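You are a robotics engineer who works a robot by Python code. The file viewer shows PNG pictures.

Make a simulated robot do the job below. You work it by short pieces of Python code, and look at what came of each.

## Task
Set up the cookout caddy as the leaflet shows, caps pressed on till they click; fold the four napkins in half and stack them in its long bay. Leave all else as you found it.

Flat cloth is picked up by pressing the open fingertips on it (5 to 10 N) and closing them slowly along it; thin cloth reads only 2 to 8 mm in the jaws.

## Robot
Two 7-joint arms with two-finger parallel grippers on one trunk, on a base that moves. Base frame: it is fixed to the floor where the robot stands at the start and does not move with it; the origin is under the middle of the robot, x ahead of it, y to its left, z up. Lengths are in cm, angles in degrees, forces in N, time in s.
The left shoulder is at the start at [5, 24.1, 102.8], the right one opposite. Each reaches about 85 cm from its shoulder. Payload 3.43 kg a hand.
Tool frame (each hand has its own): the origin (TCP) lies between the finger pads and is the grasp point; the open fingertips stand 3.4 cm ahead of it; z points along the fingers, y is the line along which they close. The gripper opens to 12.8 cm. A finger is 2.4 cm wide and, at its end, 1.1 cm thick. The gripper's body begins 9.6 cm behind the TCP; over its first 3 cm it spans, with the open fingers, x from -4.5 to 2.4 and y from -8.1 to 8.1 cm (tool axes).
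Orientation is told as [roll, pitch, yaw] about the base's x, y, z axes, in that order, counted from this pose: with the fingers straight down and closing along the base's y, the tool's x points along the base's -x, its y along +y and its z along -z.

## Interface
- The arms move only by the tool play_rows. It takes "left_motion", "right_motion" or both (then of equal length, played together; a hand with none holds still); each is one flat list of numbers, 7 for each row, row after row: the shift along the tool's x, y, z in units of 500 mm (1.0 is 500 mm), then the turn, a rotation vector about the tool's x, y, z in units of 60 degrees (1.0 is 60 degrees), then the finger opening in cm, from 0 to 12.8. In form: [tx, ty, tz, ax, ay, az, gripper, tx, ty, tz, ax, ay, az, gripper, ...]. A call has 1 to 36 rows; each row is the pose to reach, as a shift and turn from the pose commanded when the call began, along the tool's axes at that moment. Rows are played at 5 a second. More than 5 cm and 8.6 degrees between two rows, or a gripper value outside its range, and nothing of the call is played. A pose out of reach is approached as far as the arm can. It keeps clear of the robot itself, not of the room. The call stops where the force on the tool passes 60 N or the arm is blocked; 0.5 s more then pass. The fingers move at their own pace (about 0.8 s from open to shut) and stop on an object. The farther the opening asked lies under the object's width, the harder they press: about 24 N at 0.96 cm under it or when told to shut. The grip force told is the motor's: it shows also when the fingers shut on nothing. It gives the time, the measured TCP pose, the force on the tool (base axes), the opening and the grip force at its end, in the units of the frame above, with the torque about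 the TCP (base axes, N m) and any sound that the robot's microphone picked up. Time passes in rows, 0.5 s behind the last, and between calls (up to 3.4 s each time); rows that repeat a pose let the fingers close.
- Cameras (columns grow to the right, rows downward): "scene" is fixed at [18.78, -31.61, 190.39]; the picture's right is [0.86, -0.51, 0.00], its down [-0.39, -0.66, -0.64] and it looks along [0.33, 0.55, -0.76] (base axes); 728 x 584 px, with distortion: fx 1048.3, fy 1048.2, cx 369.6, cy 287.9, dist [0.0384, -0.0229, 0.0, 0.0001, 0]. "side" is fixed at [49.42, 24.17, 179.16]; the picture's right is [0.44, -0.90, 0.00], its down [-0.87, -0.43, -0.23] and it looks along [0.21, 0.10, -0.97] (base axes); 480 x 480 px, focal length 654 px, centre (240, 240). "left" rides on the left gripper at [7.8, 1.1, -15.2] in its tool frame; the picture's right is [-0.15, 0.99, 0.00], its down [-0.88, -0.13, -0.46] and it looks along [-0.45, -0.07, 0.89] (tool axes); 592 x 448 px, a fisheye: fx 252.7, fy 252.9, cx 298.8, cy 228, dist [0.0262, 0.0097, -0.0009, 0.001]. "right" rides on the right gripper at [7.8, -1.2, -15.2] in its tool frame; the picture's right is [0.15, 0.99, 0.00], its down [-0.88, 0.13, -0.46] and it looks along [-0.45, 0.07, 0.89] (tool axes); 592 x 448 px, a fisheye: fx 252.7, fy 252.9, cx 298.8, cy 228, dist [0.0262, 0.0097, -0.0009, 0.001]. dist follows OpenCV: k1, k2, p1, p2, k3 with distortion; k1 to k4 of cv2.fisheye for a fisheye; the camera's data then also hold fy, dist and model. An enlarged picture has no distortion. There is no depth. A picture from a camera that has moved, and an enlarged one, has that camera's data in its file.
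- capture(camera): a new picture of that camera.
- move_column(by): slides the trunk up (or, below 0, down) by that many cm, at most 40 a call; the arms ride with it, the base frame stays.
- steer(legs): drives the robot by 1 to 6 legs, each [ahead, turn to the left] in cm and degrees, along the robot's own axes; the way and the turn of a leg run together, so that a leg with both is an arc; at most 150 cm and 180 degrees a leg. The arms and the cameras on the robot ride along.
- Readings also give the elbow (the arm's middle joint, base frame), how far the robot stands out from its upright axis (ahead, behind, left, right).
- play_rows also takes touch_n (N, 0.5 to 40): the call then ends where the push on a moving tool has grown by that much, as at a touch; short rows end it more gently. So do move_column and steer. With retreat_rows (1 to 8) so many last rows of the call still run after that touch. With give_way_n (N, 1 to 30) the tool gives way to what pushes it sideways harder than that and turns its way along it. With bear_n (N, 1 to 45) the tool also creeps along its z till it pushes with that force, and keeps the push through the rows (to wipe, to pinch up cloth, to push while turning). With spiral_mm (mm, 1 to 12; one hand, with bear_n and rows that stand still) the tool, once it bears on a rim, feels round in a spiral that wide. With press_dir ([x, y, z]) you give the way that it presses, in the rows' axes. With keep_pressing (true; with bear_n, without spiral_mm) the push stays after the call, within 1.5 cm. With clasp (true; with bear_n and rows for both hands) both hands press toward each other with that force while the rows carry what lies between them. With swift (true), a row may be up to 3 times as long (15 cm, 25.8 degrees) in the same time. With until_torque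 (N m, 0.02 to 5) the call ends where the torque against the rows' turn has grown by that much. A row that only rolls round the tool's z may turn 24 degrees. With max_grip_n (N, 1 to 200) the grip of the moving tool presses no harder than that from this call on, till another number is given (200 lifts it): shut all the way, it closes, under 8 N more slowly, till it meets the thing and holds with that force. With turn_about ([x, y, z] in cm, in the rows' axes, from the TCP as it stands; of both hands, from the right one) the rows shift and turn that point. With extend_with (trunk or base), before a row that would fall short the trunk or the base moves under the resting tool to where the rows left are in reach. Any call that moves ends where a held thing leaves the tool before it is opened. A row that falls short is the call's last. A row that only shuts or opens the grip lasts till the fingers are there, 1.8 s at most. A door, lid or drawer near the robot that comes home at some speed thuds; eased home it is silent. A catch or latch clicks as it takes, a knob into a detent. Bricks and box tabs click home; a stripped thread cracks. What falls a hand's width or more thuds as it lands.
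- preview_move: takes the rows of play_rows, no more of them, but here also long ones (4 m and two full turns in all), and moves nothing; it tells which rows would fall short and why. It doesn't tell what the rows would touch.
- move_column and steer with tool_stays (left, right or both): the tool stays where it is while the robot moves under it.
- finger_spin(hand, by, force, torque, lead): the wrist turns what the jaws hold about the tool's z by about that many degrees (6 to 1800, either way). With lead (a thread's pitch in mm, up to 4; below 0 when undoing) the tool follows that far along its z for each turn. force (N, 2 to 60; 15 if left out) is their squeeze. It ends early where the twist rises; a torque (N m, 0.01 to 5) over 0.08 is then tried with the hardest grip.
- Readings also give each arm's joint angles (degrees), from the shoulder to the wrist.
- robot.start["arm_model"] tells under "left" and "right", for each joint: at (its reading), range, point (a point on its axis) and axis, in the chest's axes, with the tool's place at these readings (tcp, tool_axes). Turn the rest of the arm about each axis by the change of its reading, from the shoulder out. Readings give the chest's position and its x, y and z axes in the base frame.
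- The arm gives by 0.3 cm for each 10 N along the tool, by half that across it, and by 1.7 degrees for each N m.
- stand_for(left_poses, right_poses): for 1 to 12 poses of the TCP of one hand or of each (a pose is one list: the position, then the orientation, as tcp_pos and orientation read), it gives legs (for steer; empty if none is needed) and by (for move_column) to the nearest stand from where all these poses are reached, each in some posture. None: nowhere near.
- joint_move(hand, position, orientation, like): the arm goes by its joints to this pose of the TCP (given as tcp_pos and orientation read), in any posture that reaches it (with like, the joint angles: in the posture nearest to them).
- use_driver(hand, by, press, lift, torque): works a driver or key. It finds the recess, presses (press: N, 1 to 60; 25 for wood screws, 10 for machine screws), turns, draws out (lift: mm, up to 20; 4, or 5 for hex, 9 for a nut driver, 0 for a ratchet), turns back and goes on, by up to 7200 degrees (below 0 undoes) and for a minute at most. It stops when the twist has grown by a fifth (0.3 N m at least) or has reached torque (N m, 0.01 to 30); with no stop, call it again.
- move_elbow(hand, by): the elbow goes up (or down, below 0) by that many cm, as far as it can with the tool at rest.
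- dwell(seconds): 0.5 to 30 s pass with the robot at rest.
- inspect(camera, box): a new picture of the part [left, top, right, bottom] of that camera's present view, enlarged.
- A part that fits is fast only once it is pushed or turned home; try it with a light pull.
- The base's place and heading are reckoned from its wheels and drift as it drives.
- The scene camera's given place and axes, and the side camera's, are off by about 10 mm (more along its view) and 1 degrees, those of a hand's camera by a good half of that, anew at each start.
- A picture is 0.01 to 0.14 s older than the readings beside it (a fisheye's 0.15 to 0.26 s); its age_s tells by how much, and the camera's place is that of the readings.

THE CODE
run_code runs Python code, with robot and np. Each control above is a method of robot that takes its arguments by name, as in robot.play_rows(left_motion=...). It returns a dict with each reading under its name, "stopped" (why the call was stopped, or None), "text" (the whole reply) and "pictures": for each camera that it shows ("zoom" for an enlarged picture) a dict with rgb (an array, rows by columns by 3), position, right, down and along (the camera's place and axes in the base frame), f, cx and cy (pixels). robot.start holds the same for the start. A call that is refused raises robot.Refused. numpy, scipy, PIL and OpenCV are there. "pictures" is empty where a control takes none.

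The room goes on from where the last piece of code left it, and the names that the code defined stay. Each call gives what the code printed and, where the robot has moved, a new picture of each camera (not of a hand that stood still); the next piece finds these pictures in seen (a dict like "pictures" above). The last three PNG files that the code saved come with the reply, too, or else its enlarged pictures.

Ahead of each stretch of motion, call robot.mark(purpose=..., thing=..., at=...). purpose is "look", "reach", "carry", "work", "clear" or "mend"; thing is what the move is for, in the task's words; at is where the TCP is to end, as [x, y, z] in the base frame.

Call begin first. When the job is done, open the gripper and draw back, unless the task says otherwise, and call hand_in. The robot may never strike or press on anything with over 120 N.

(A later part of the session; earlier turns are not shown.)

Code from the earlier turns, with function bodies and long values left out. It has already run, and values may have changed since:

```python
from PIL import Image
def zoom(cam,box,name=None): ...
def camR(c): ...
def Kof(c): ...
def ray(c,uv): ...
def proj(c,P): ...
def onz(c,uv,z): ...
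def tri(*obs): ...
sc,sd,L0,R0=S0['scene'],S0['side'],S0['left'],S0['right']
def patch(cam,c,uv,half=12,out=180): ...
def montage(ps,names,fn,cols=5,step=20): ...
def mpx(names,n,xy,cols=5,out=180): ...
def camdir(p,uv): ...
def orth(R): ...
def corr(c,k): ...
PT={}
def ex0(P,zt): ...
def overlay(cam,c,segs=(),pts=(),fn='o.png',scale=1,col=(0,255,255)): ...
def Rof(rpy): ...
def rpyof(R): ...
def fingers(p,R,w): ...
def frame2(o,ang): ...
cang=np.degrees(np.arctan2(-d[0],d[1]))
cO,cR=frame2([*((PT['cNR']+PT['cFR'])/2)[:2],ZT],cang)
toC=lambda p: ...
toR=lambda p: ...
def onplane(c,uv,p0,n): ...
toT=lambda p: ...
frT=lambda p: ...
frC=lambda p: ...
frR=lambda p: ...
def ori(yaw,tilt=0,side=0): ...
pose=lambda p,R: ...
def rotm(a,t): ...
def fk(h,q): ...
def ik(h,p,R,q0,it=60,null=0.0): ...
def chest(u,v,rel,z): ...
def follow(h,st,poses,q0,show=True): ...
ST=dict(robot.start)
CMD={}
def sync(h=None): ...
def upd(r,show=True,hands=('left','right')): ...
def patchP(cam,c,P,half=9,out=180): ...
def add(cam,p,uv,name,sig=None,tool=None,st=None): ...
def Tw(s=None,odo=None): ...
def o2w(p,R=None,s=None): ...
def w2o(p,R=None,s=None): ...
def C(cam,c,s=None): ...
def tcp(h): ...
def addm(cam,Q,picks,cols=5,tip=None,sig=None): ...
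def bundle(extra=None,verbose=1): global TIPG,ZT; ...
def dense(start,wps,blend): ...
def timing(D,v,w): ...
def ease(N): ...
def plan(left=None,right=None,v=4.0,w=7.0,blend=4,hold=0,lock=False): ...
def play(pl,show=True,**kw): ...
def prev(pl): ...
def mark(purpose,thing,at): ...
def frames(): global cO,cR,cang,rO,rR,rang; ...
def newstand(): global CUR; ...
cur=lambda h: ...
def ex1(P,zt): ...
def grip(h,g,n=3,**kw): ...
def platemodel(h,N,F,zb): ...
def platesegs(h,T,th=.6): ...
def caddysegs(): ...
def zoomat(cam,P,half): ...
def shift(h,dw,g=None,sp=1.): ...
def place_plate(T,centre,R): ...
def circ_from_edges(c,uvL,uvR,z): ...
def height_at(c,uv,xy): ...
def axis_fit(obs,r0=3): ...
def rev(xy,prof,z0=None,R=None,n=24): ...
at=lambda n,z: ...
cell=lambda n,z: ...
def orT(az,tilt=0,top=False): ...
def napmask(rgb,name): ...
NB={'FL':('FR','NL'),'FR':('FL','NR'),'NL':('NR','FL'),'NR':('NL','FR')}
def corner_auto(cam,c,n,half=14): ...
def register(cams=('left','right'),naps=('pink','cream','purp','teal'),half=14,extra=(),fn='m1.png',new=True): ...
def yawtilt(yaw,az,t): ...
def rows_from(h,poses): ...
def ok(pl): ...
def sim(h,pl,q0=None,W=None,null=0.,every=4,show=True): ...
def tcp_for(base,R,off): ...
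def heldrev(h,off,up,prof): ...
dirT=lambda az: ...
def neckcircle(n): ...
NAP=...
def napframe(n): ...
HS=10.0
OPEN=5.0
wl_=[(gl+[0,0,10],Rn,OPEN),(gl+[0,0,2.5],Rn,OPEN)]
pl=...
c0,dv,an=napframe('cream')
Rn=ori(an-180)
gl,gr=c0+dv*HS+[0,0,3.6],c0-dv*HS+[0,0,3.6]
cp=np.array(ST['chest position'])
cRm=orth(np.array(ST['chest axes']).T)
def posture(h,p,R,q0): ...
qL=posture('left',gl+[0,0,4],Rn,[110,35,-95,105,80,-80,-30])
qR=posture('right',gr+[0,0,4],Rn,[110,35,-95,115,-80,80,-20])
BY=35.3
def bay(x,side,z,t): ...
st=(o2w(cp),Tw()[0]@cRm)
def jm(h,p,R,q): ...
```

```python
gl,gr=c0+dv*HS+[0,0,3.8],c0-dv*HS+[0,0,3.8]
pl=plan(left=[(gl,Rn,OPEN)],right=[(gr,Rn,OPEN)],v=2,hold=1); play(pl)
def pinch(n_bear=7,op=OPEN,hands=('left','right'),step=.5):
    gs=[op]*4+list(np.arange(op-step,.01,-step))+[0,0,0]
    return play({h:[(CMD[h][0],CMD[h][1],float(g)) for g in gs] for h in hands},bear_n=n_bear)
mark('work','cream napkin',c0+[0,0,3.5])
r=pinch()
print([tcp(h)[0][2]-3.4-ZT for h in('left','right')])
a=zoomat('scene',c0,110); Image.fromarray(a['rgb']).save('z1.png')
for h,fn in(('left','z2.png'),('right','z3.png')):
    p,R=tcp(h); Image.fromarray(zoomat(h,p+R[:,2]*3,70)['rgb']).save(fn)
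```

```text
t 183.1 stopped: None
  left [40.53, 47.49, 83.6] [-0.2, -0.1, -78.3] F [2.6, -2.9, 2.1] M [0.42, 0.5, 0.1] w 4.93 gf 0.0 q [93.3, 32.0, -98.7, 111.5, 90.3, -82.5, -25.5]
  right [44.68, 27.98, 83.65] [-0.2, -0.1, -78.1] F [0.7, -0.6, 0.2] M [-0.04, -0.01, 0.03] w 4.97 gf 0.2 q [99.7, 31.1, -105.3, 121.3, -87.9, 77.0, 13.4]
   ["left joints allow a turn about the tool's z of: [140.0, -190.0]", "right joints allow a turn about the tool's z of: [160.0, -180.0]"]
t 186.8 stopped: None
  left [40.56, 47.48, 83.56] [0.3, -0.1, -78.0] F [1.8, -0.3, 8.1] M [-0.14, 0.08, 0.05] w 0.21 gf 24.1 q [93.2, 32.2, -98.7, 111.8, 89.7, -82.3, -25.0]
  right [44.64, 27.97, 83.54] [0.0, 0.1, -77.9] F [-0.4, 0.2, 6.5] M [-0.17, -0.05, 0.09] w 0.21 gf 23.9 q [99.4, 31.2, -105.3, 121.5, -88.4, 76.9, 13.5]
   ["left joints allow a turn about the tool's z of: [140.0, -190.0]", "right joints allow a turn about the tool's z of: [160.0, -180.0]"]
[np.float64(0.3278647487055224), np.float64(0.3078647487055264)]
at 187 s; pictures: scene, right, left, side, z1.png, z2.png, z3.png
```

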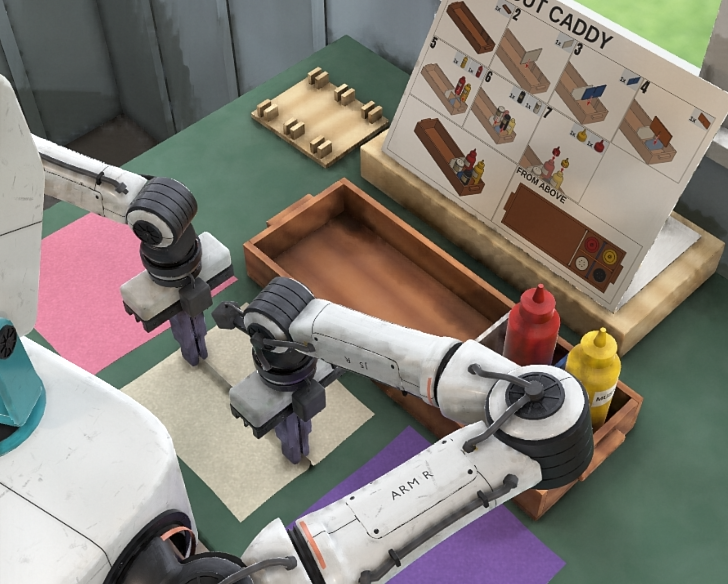

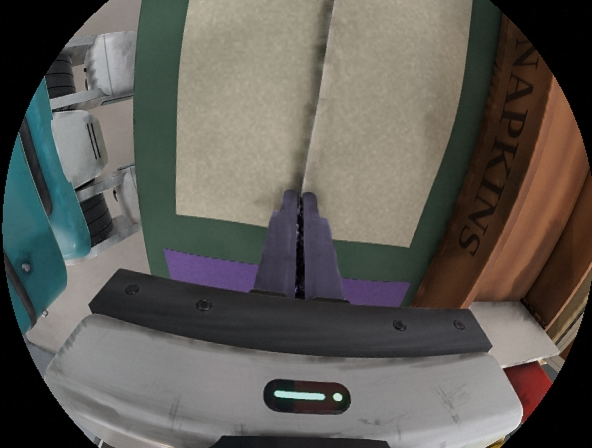

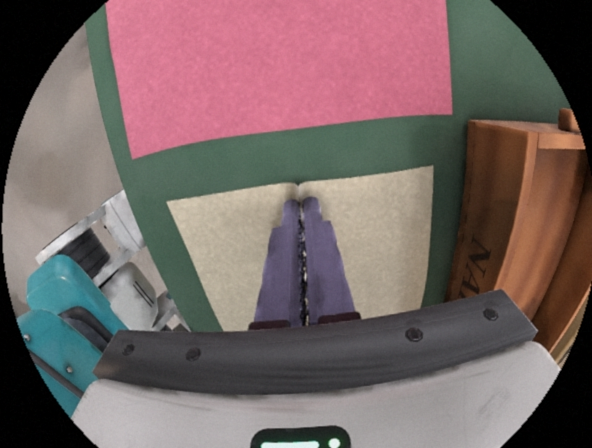

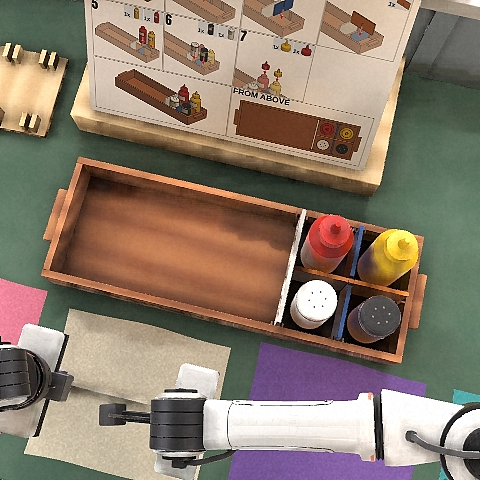

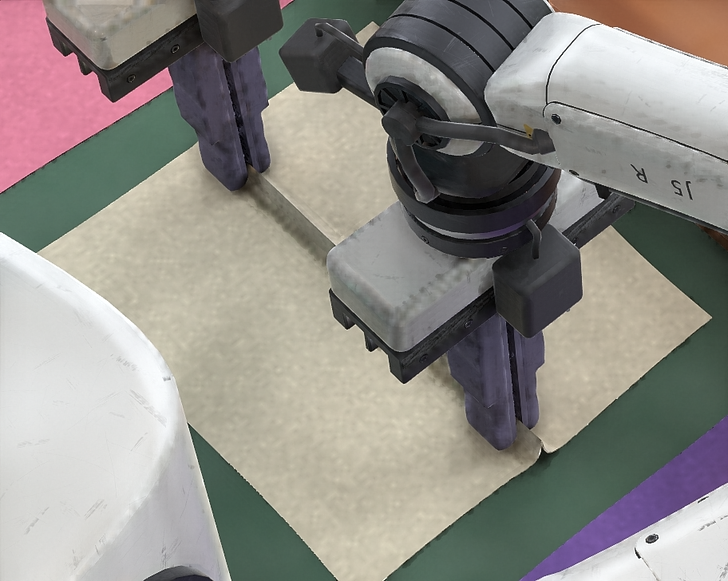

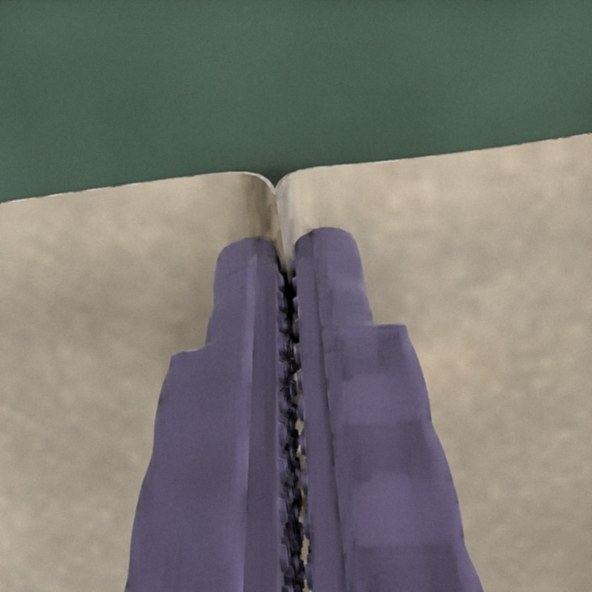

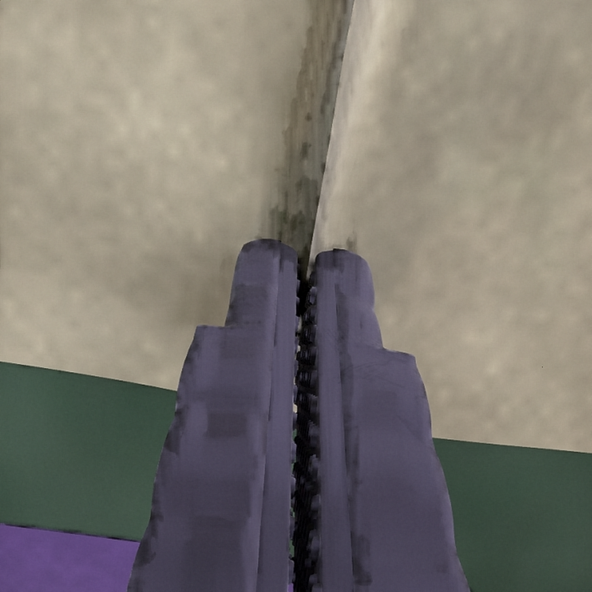

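```python
SC=C('scene',sc); print('corners now',toT(onz(SC,(375,414),ZT+.2)),toT(onz(SC,(241,520),ZT+.2)),'tcp',toT(tcp('right')[0]),toT(tcp('left')[0]))
def both(f): return dict(left=f(1),right=f(-1))
G={1:gl,-1:gr}
pl=plan(**both(lambda s:[(G[s]+[0,0,3],Rn,0,.6),(G[s]+[0,0,19],Rn,0),(*bay(2.5,s,19.5,20),0)]),v=3,blend=5,hold=3,lock=True)
if ok(pl):
    mark('carry','cream napkin',frC([0,BY,6])); play(pl)
    print([toT(o2w(ST[h+'_elbow'])) for h in('left','right')])
    a=zoomat('scene',frC([2,BY,12]),120); Image.fromarray(a['rgb']).save('z1.png')
    for h,fn in(('left','z2.png'),('right','z3.png')):
        p,R=tcp(h); Image.fromarray(zoomat(h,p+R[:,2]*3+[0,0,-5],100)['rgb']).save(fn)
```

```text
corners now [60.28 16.41 80.03] [39.09 16.56 80.03] tcp [49.36 18.91 83.54] [49.35 38.84 83.56]
rows 20 | every row is in reach
t 190.9 stopped: None
  left [64.5, 52.03, 102.06] [19.7, 0.1, -77.4] F [2.0, -3.9, 0.0] M [0.21, 0.15, 0.01] w 0.2 gf 23.9 q [105.7, 7.8, -89.7, 56.1, 90.3, -84.5, -55.0]
  right [68.76, 32.49, 102.26] [19.9, -0.1, -77.9] F [-0.3, 0.8, -0.7] M [0.11, -0.06, -0.1] w 0.21 gf 23.9 q [112.0, 27.8, -96.5, 81.6, -89.8, 89.1, -22.8]
   ["left joints allow a turn about the tool's z of: [110.0, -220.0]", "right joints allow a turn about the tool's z of: [190.0, -140.0]"]
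  ! left off by [ 0.08 -0.03 -0.47]
[array([ 40.47,  53.38, 118.3 ]), array([ 53.18,  -8.62, 120.3 ])]
at 191 s; pictures: scene, right, left, side, z1.png, z2.png, z3.png
```

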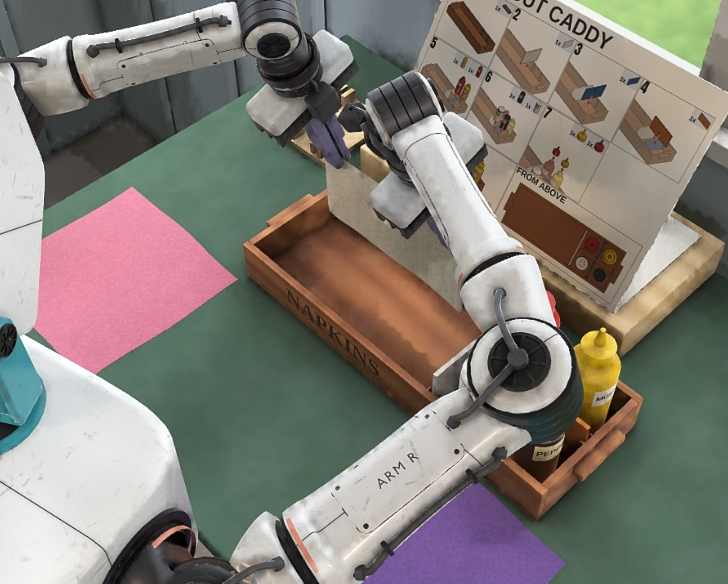

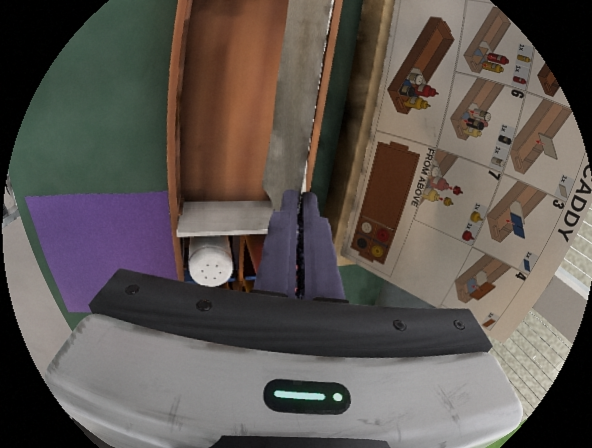

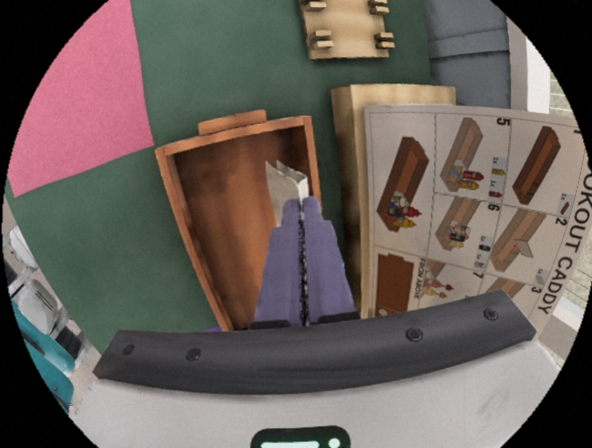

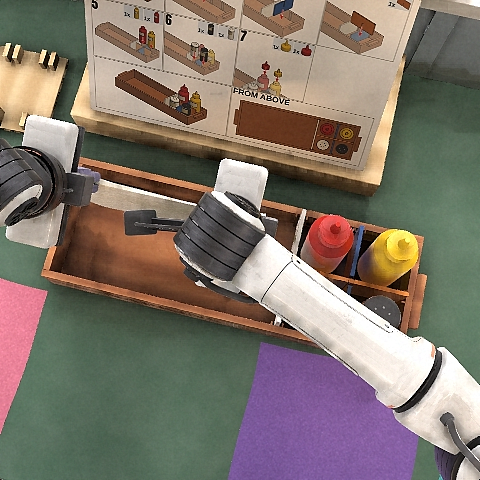

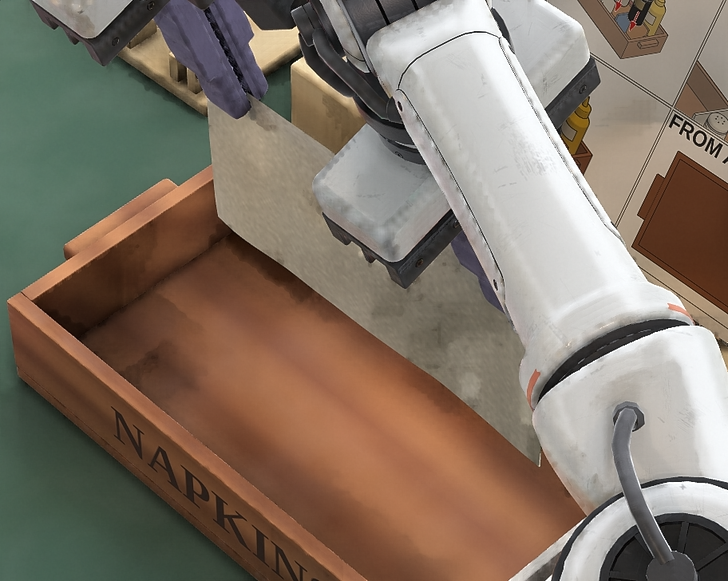

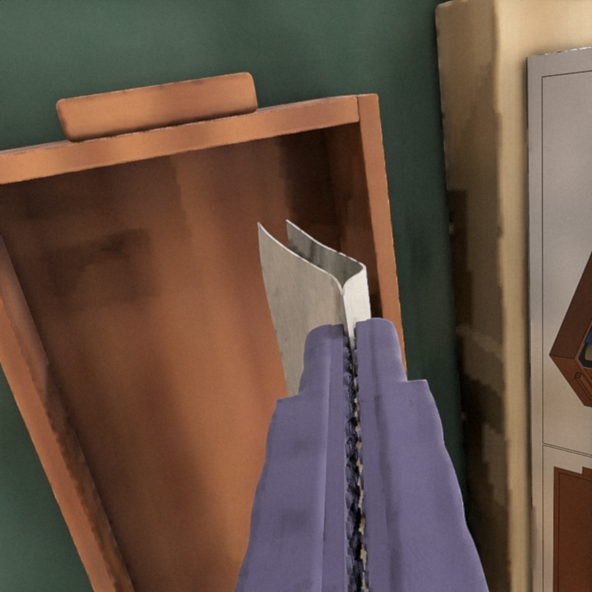

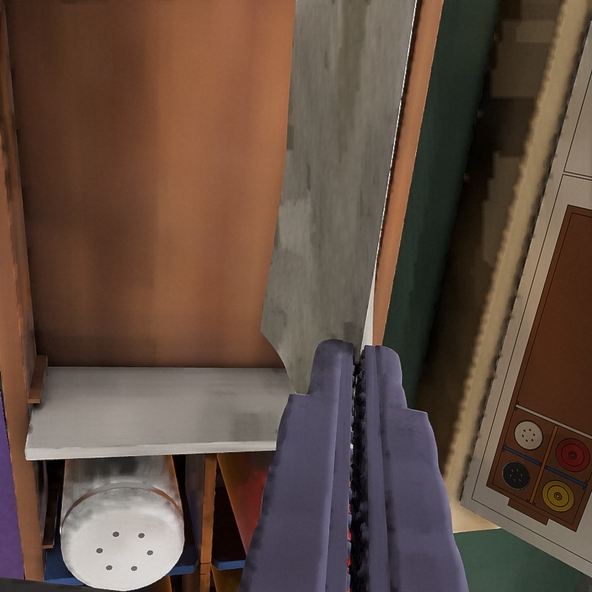

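```python
sync()
a=C('scene',zoomat('scene',frC([2,BY,12]),120))
zs2={}
for h in('left','right'):
    p,R=tcp(h); zs2[h]=C(h,zoomat(h,p+R[:,2]*3+[0,0,-5],100)); print(h,'tips',toC(p+R[:,2]*3.4))
pl_,e=tri((a,(218,216)),(zs2['left'],(258,222))); print('near layer, left corner',toC(pl_),e)
print('far layer, left corner',toC(onplane(zs2['left'],(287,220),pl_,cR[:,1])),'fold end',toC(onplane(zs2['left'],(344,290),pl_,cR[:,1])))
pr_,e=tri((a,(540,467)),(zs2['right'],(261,328))); print('near layer, right corner',toC(pr_),e)
print('mid bottom',toC(onplane(a,(380,338),pl_,cR[:,0])))
```

```text
left tips [ 2.56 45.27 19.03]
right tips [ 2.52 25.25 19.23]
near layer, left corner [ 2.62 47.69  7.96] [0.11, 0.11]
far layer, left corner [ 3.64 47.69  8.61] fold end [ 2.22 47.69 19.73]
near layer, right corner [ 2.21 22.81  8.19] [0.16, 0.16]
mid bottom [ 2.62 34.68  8.3 ]
at 191 s; pictures: 603_zoom.png, 605_zoom.png, 607_zoom.png
```

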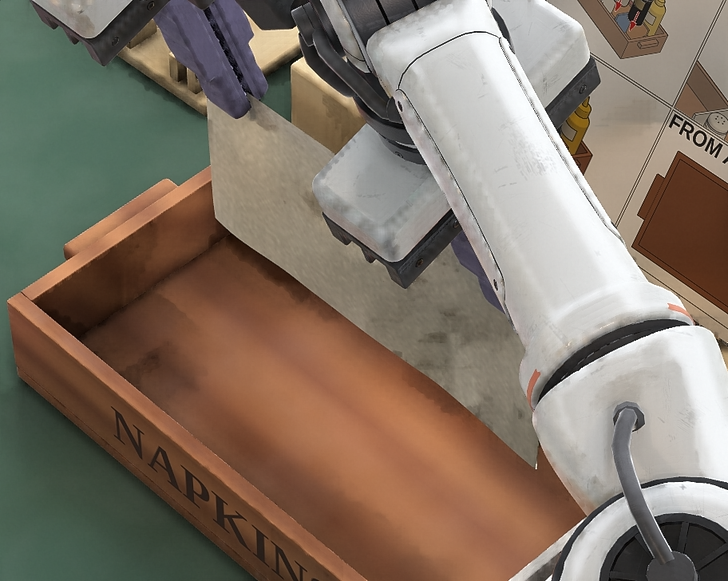

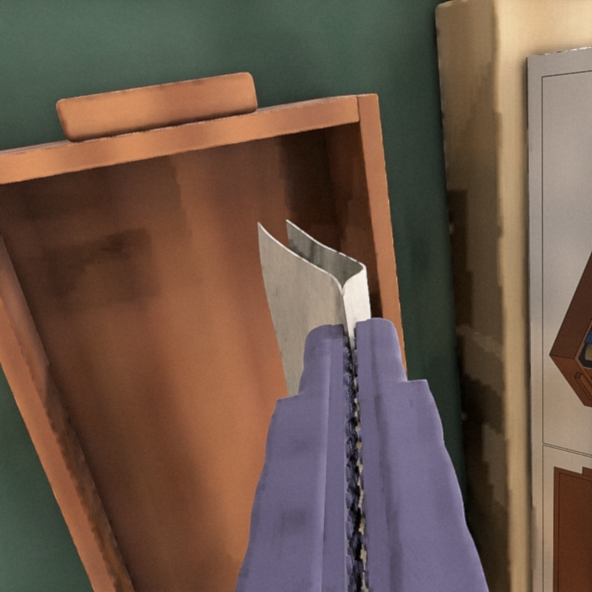

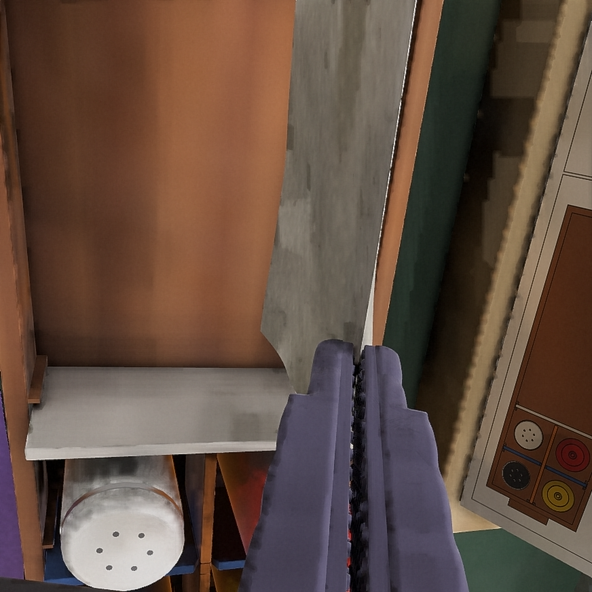

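```python
def laypath(s,zf,x0=6.6,x1=-4.1,L=11.0,tfar=25):
    return [(*bay(x0,s,zf+L+4.5,tfar),0),(*bay(x0,s,zf+L+.4,tfar),0,.8),(*bay(x0-1.3,s,zf+L-.5,tfar-1),0,.5),(*bay(x0-3.2,s,zf+L-2.0,tfar-3),0,.5),(*bay(0,s,zf+5.7,18),0,.5),(*bay(x1+1.6,s,zf+2.9,14),0,.5),(*bay(x1,s,zf+.95,12),0,.4)]
pl=plan(**both(lambda s:laypath(s,1.22)),v=2,blend=1.2,hold=3,lock=True)
if ok(pl):
    play(pl)
    for h,fn in(('left','z2.png'),('right','z3.png')):
        p,R=tcp(h); print(h,'tips',toC(p+R[:,2]*3.4)); Image.fromarray(zoomat(h,frC([0,BY+(11 if h=='left' else -8),1.5]),100)['rgb']).save(fn)
    Image.fromarray(zoomat('side',frC([0,BY,1.5]),135)['rgb']).save('z1.png')
```

```text
rows 25 | every row is in reach
t 196.4 stopped: None
  left [58.41, 50.77, 85.39] [12.0, 0.0, -77.9] F [2.2, -2.2, 0.3] M [0.02, 0.13, 0.05] w 0.2 gf 24.0 q [93.7, 16.0, -97.9, 75.5, 86.5, -75.8, -43.9]
  right [62.74, 31.22, 85.33] [12.2, 0.0, -77.2] F [0.1, 1.5, 1.1] M [0.08, 0.19, -0.02] w 0.21 gf 23.4 q [99.2, 31.4, -104.5, 95.8, -95.2, 77.1, -11.1]
   ["left joints allow a turn about the tool's z of: [120.0, -220.0]", "right joints allow a turn about the tool's z of: [180.0, -160.0]"]
left tips [-4.1  45.33  2.23]
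right tips [-4.07 25.32  2.17]
at 196 s; pictures: scene, right, left, side, z2.png, z3.png, z1.png
```

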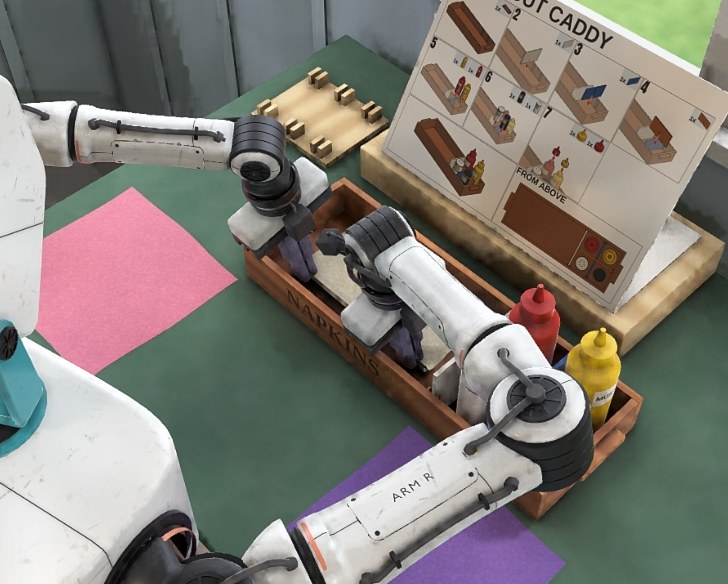

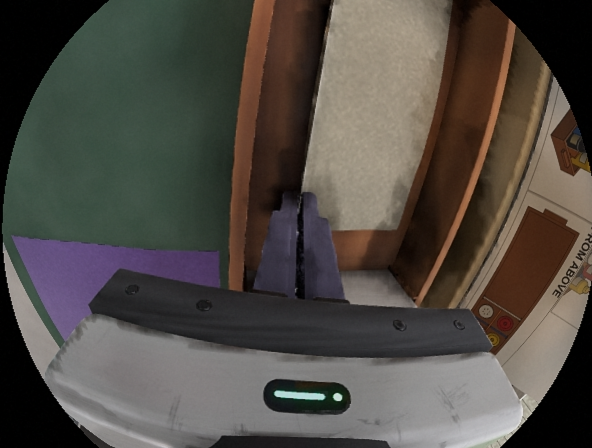

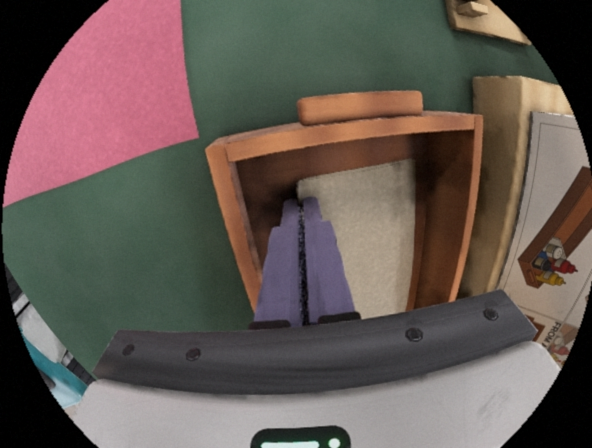

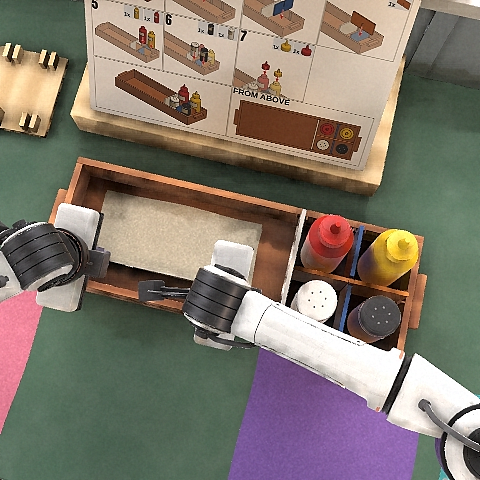

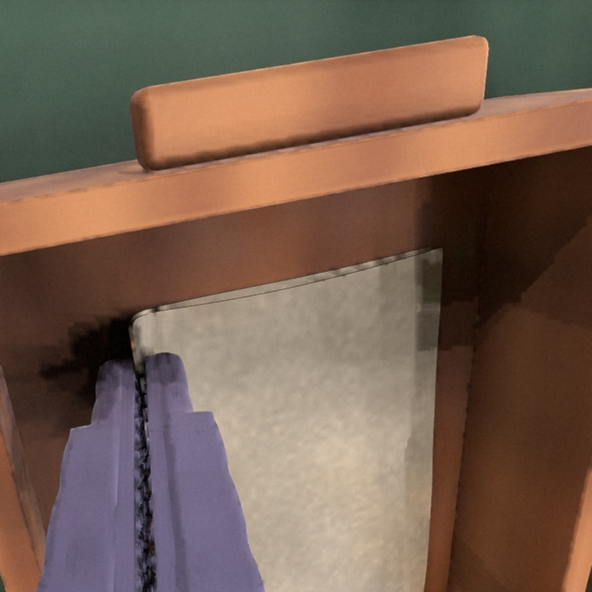

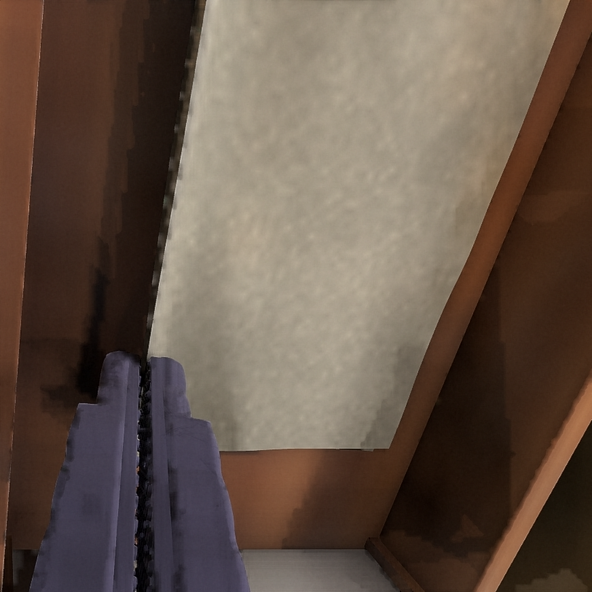

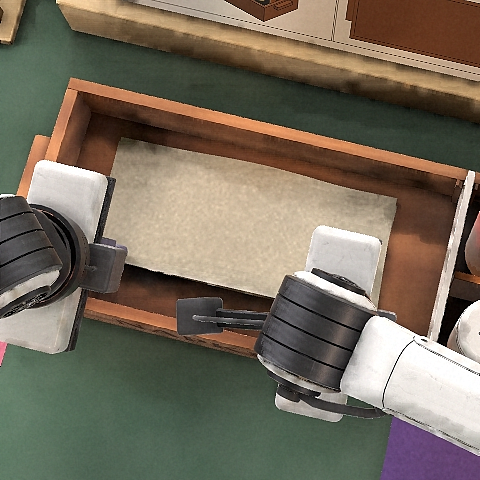

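```python
def release(zf,x1=-4.1):
    mark('clear','napkin',frC([x1,BY,14]))
    grip(['left','right'],1.6,n=3,show=False)
    pl=plan(**both(lambda s:[(*bay(x1-.1,s,zf+3.5,11),1.6,.5),(*bay(x1-.2,s,8.5,8),1.8),(*bay(x1-2.5,s,12.5,4),3.5)]),v=2.5,blend=1.5,lock=True)
    if ok(pl): play(pl)
release(1.22)
c0,dv,an=napframe('pink'); Rn=ori(an-180); gl,gr=c0+dv*HS+[0,0,3.8],c0-dv*HS+[0,0,3.8]
mark('reach','pink napkin',c0+[0,0,3.8])
r=upd(robot.steer(legs=[[0,12.5]])); sync(); print(r['robot x, y, heading'],r['chest position'])
register(half=20,naps=('pink','purp','teal'),fn=None)
Image.fromarray(zoomat('side',frC([0,BY,1.5]),135)['rgb']).save('z1.png')
Image.fromarray(zoomat('scene',frC([0,BY,1.5]),110)['rgb']).save('z2.png')
```

```text
rows 8 | every row is in reach
t 199.8 stopped: None
  left [56.4, 50.35, 95.79] [4.2, 0.0, -78.0] F [1.4, -0.9, -0.9] M [0.04, 0.13, -0.03] w 3.57 gf 0.0 q [101.7, 13.5, -91.5, 68.7, 97.4, -92.2, -49.2]
  right [60.76, 30.67, 95.7] [4.3, 0.0, -77.3] F [2.0, 0.8, -1.2] M [-0.32, 0.37, -0.16] w 3.5 gf 0.1 q [106.8, 30.9, -96.8, 90.6, -79.7, 90.6, -17.2]
   ["left joints allow a turn about the tool's z of: [120.0, -220.0]", "right joints allow a turn about the tool's z of: [190.0, -150.0]"]
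t 201.1 stopped: None
  left [48.8, 59.84, 95.8] [4.2, 0.1, -64.9] F [1.3, 1.1, -0.8] M [-0.28, -0.03, 0.01] w 3.57 gf 0.0 q [101.7, 13.4, -91.4, 68.7, 97.3, -92.3, -48.6]
  right [57.34, 41.67, 95.66] [4.3, 0.0, -64.7] F [-0.6, 0.2, -0.6] M [-0.08, -0.13, -0.12] w 3.5 gf 0.0 q [106.8, 30.8, -96.8, 90.6, -79.7, 90.6, -17.1]
[9.57, 20.77, 39.3] [9.51, 20.78, 110.03]
odo [-0.26  0.71] 0.71 [('lpinkFR', 0.9), ('lpinkNR', 0.5), ('rpinkFR', 0.9), ('rpurpNL', 1.3)]
at 201 s; pictures: scene, right, left, side, z1.png, z2.png
```

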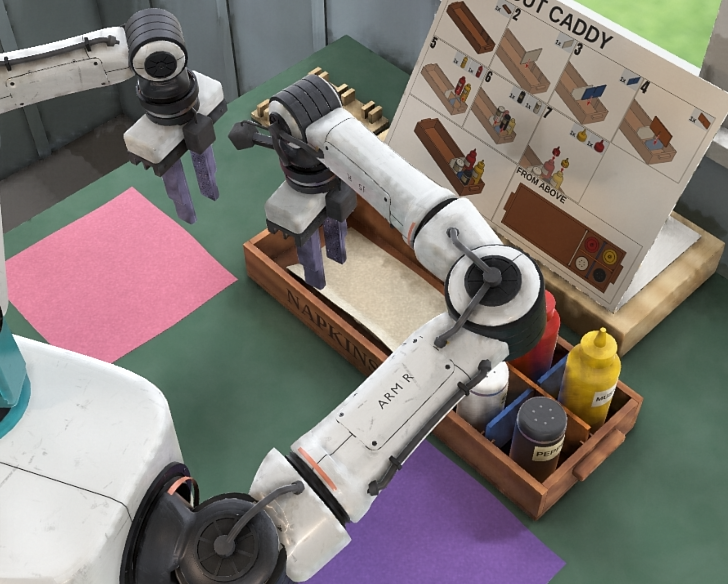

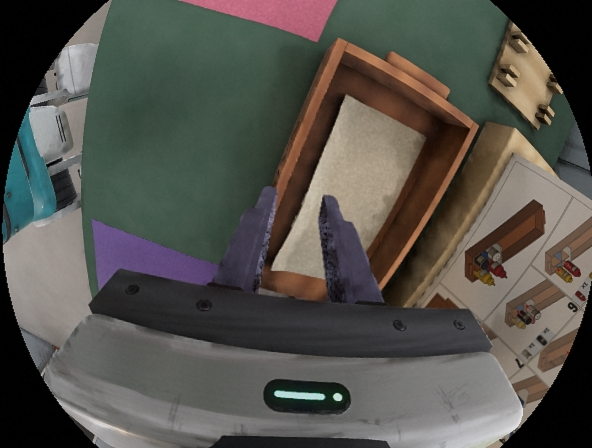

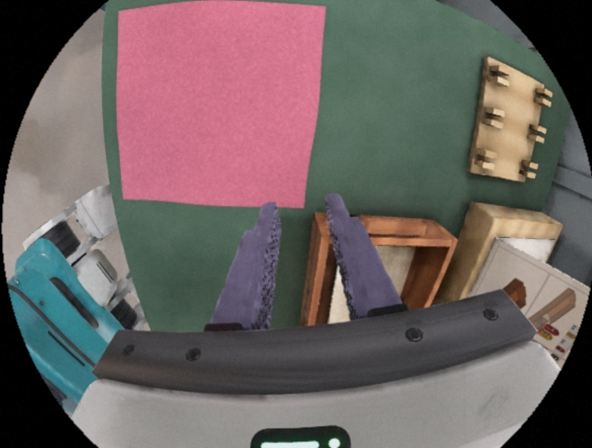

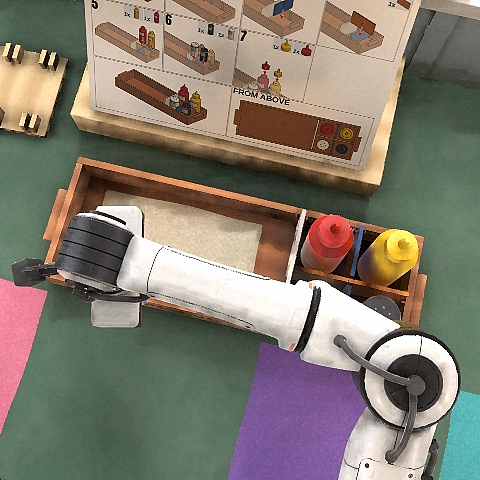

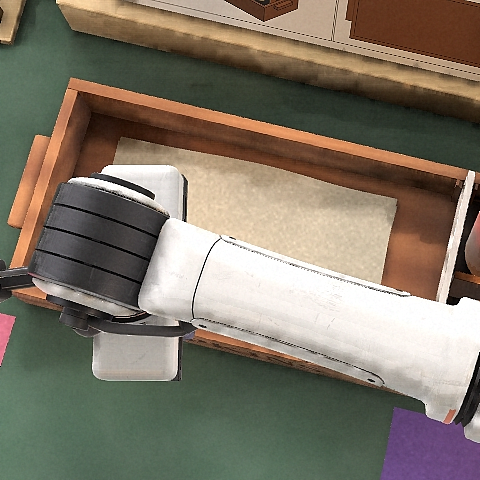

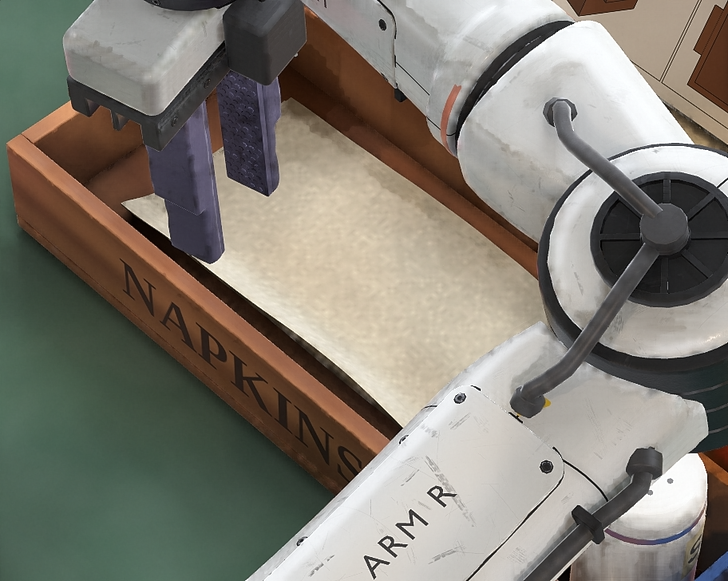

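```python
a=C('scene',zoomat('scene',frC([0,BY,1.5]),110))
b1=zoomat('right',frC([0,47.7,2]),55); b2=zoomat('right',frC([-3,24,2]),55)
Image.fromarray(b1['rgb']).save('z1.png');Image.fromarray(b2['rgb']).save('z2.png')
b3=zoomat('scene',frC([-4,46,2]),48); Image.fromarray(b3['rgb']).save('z3.png')
p,e=tri((a,(121,203)),(C('right',cur('right')),(345,95))); print(toC(p),e)
```

```text
[-5.65 47.56  2.83] [0.01, 0.01]
at 201 s; pictures: z1.png, z2.png, z3.png
```

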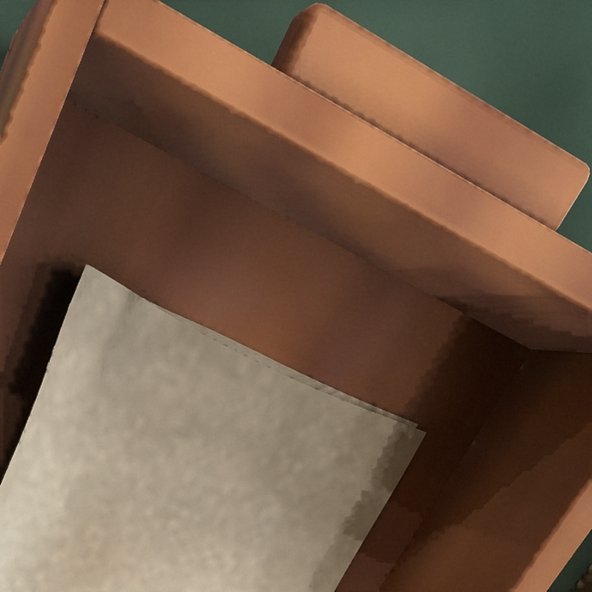

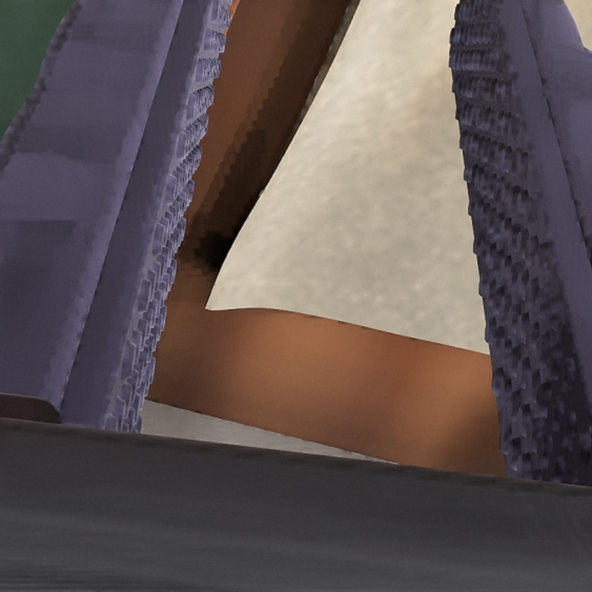

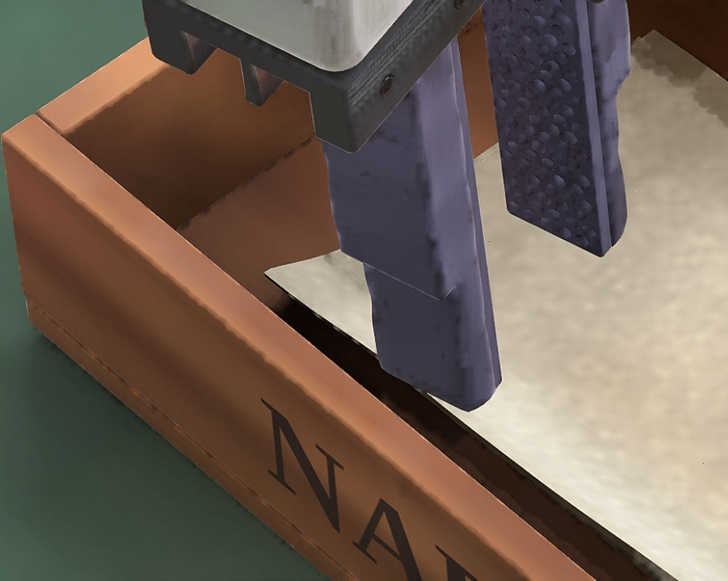

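```python
G={1:gl,-1:gr}
pl=plan(**both(lambda s:[(G[s]+frT([4,-4,10]),Rn,OPEN),(G[s]+[0,0,3.5],Rn,OPEN)]),hold=3,blend=4,lock=True)
if ok(pl):
    play(pl); print([toT(o2w(ST[h+'_elbow'])) for h in('left','right')]); register(half=14,naps=('pink','purp'),fn='m1.png'); print([toT(tcp(h)[0]) for h in('left','right')],toT(gl),toT(gr))
```

```text
rows 12 | every row is in reach
t 204.2 stopped: None
  left [34.74, 75.57, 87.15] [0.1, 0.0, -78.5] F [1.6, -1.5, -0.3] M [0.13, 0.2, -0.04] w 5.03 gf 0.0 q [93.8, 42.1, -94.8, 80.3, 93.2, -88.3, -79.6]
  right [38.67, 55.97, 87.14] [0.0, -0.3, -78.6] F [0.6, 0.6, 0.1] M [-0.2, -0.08, 0.07] w 5.1 gf 0.0 q [97.6, -4.9, -98.8, 71.6, -79.7, 83.8, 13.2]
   ["left joints allow a turn about the tool's z of: [90.0, -250.0]", "right joints allow a turn about the tool's z of: [160.0, -180.0]"]
[array([ 19.12,  71.23, 111.5 ]), array([ 53.97,  18.49, 113.8 ])]
odo [-0.16  0.53] 0.56 [('lpinkFL', 0.2), ('lpinkNL', 0.3), ('rpinkFR', 0.4), ('rpinkNR', 0.9)]
[array([49.17, 67.6 , 87.15]), array([49.13, 47.61, 87.14])] [48.99 67.88 83.63] [49.06 47.88 83.63]
at 204 s; pictures: scene, right, left, side, m1.png
```

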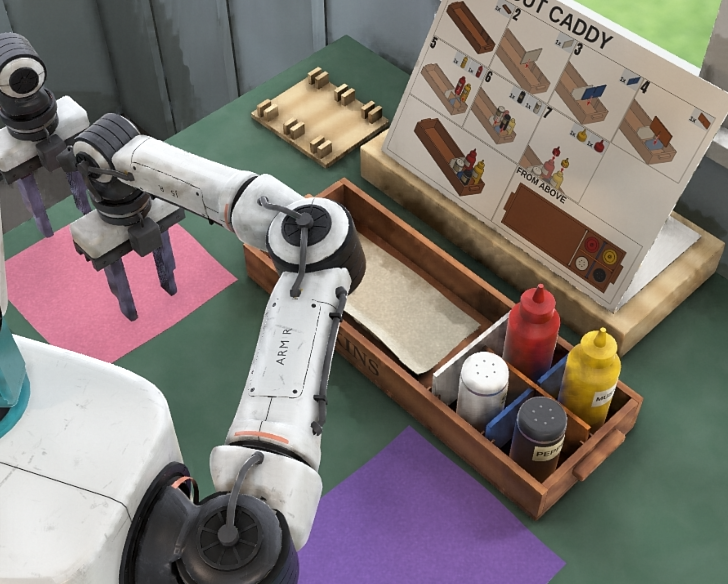

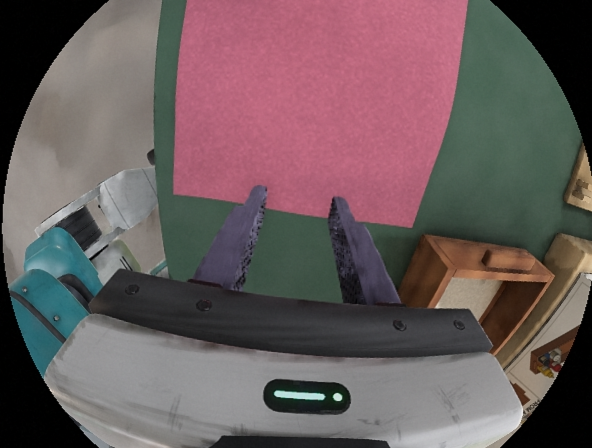

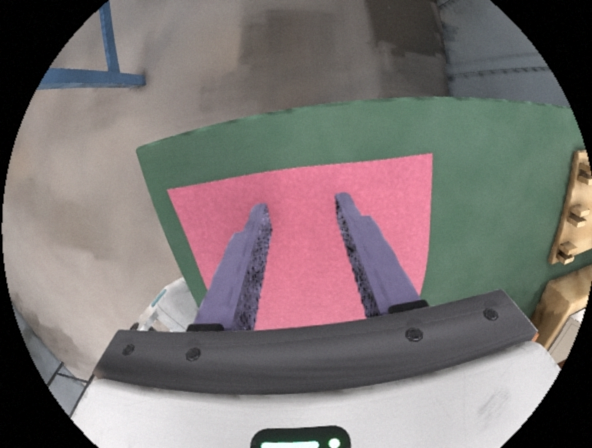

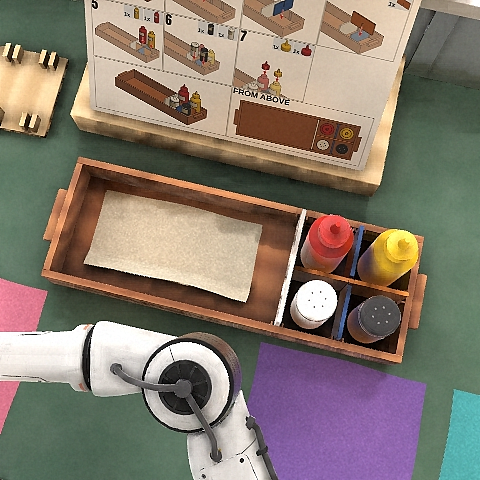

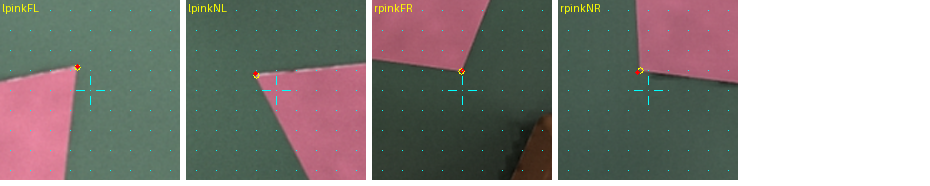

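```python
SD=C('side',cur('side')); print('cream',[toC(onz(SD,uv,ZT+z)) for uv,z in(((105,190),1.6),((263,226),1.6),((248,303),2.8),((84,262),2.8))])
def pick(n):
    pl=plan(**both(lambda s:[(G[s]+[0,0,1.5],Rn,OPEN),(G[s],Rn,OPEN)]),v=1.6,hold=1,lock=True); play(pl,show=False)
    mark('work',n+' napkin',c0+[0,0,3.6]); pinch()
    for h in('left','right'): CMD[h][0]=CMD[h][0]-[0,0,.25]
    return all(ST[h+'_width']>.1 for h in('left','right'))
if pick('pink'):
    Image.fromarray(zoomat('scene',c0+frT([3,-4,0]),100)['rgb']).save('z1.png')
    pl=plan(**both(lambda s:[(G[s]+[0,0,3],Rn,0,.6),(G[s]+[0,0,19.5],Rn,0)]),v=3,lock=True)
    if ok(pl):
        mark('carry','pink napkin',frC([0,BY,6])); play(pl)
        r=upd(robot.steer(legs=[[0,-24.5]])); sync(); print(r['robot x, y, heading'],r['chest position'])
        F=register(half=22,naps=('purp','teal'),fn=None) 
        overlay('left',cur('left'),caddysegs(),fn='o1.png',scale=1.5);overlay('right',cur('right'),caddysegs(),fn='o2.png',scale=1.5)
```

```text
cream [array([ 6.48, 48.11,  1.6 ]), array([ 6.66, 23.05,  1.6 ]), array([-5.54, 22.5 ,  2.8 ]), array([-5.35, 47.63,  2.8 ])]
t 209.3 stopped: stopped in row 8 (left hand): the held thing left the tool; the commanded pose is now the measured one
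  left [34.64, 75.84, 83.57] [-0.1, 0.2, -78.5] F [2.8, -1.5, 1.7] M [0.08, 0.29, -0.09] w 2.81 gf 0.5 q [89.9, 41.9, -95.1, 79.6, 90.7, -85.0, -80.0]
  right [38.59, 56.3, 83.55] [-0.1, 0.0, -78.5] F [-0.1, -1.0, 1.6] M [-0.06, -0.07, 0.05] w 2.98 gf 0.6 q [94.0, -5.8, -101.1, 70.6, -82.2, 80.5, 13.0]
   ["left joints allow a turn about the tool's z of: [90.0, -250.0]", "right joints allow a turn about the tool's z of: [160.0, -180.0]", 'stopped in row 8 (left hand): the held thing left the tool; the commanded pose is now the measured one']
rows 10 | every row is in reach
t 211.8 stopped: None
  left [34.4, 75.79, 103.25] [0.1, 0.1, -78.5] F [2.6, -2.1, 0.2] M [0.16, 0.19, 0.01] w 0.2 gf 24.5 q [107.4, 38.0, -87.3, 71.4, 98.9, -106.9, -82.6]
  right [38.56, 56.2, 103.32] [-0.1, 0.0, -78.5] F [0.3, -0.4, -1.5] M [0.02, 0.02, -0.19] w 0.2 gf 23.7 q [111.6, -7.4, -88.0, 61.1, -70.6, 99.4, 8.3]
   ["left joints allow a turn about the tool's z of: [90.0, -260.0]", "right joints allow a turn about the tool's z of: [170.0, -180.0]"]
t 213.7 stopped: None
  left [54.57, 60.98, 103.26] [0.3, 0.1, -102.3] F [3.3, -2.2, 0.6] M [0.18, 0.54, 0.0] w 0.2 gf 23.5 q [107.3, 38.2, -87.1, 71.6, 98.8, -106.7, -82.5]
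  right [50.39, 41.45, 103.29] [-0.1, 0.0, -102.4] F [-0.6, -0.1, -0.4] M [0.02, -0.28, -0.02] w 0.2 gf 23.9 q [111.6, -7.5, -88.0, 61.0, -70.6, 99.4, 8.2]
[9.56, 21.15, 15.5] [9.49, 20.8, 110.06]
odo [-0.16  0.44] 0.38 [('rpurpFL', 0.2), ('rpurpNL', 0.2)]
at 216 s; pictures: scene, right, left, side, z1.png, o1.png, o2.png
```

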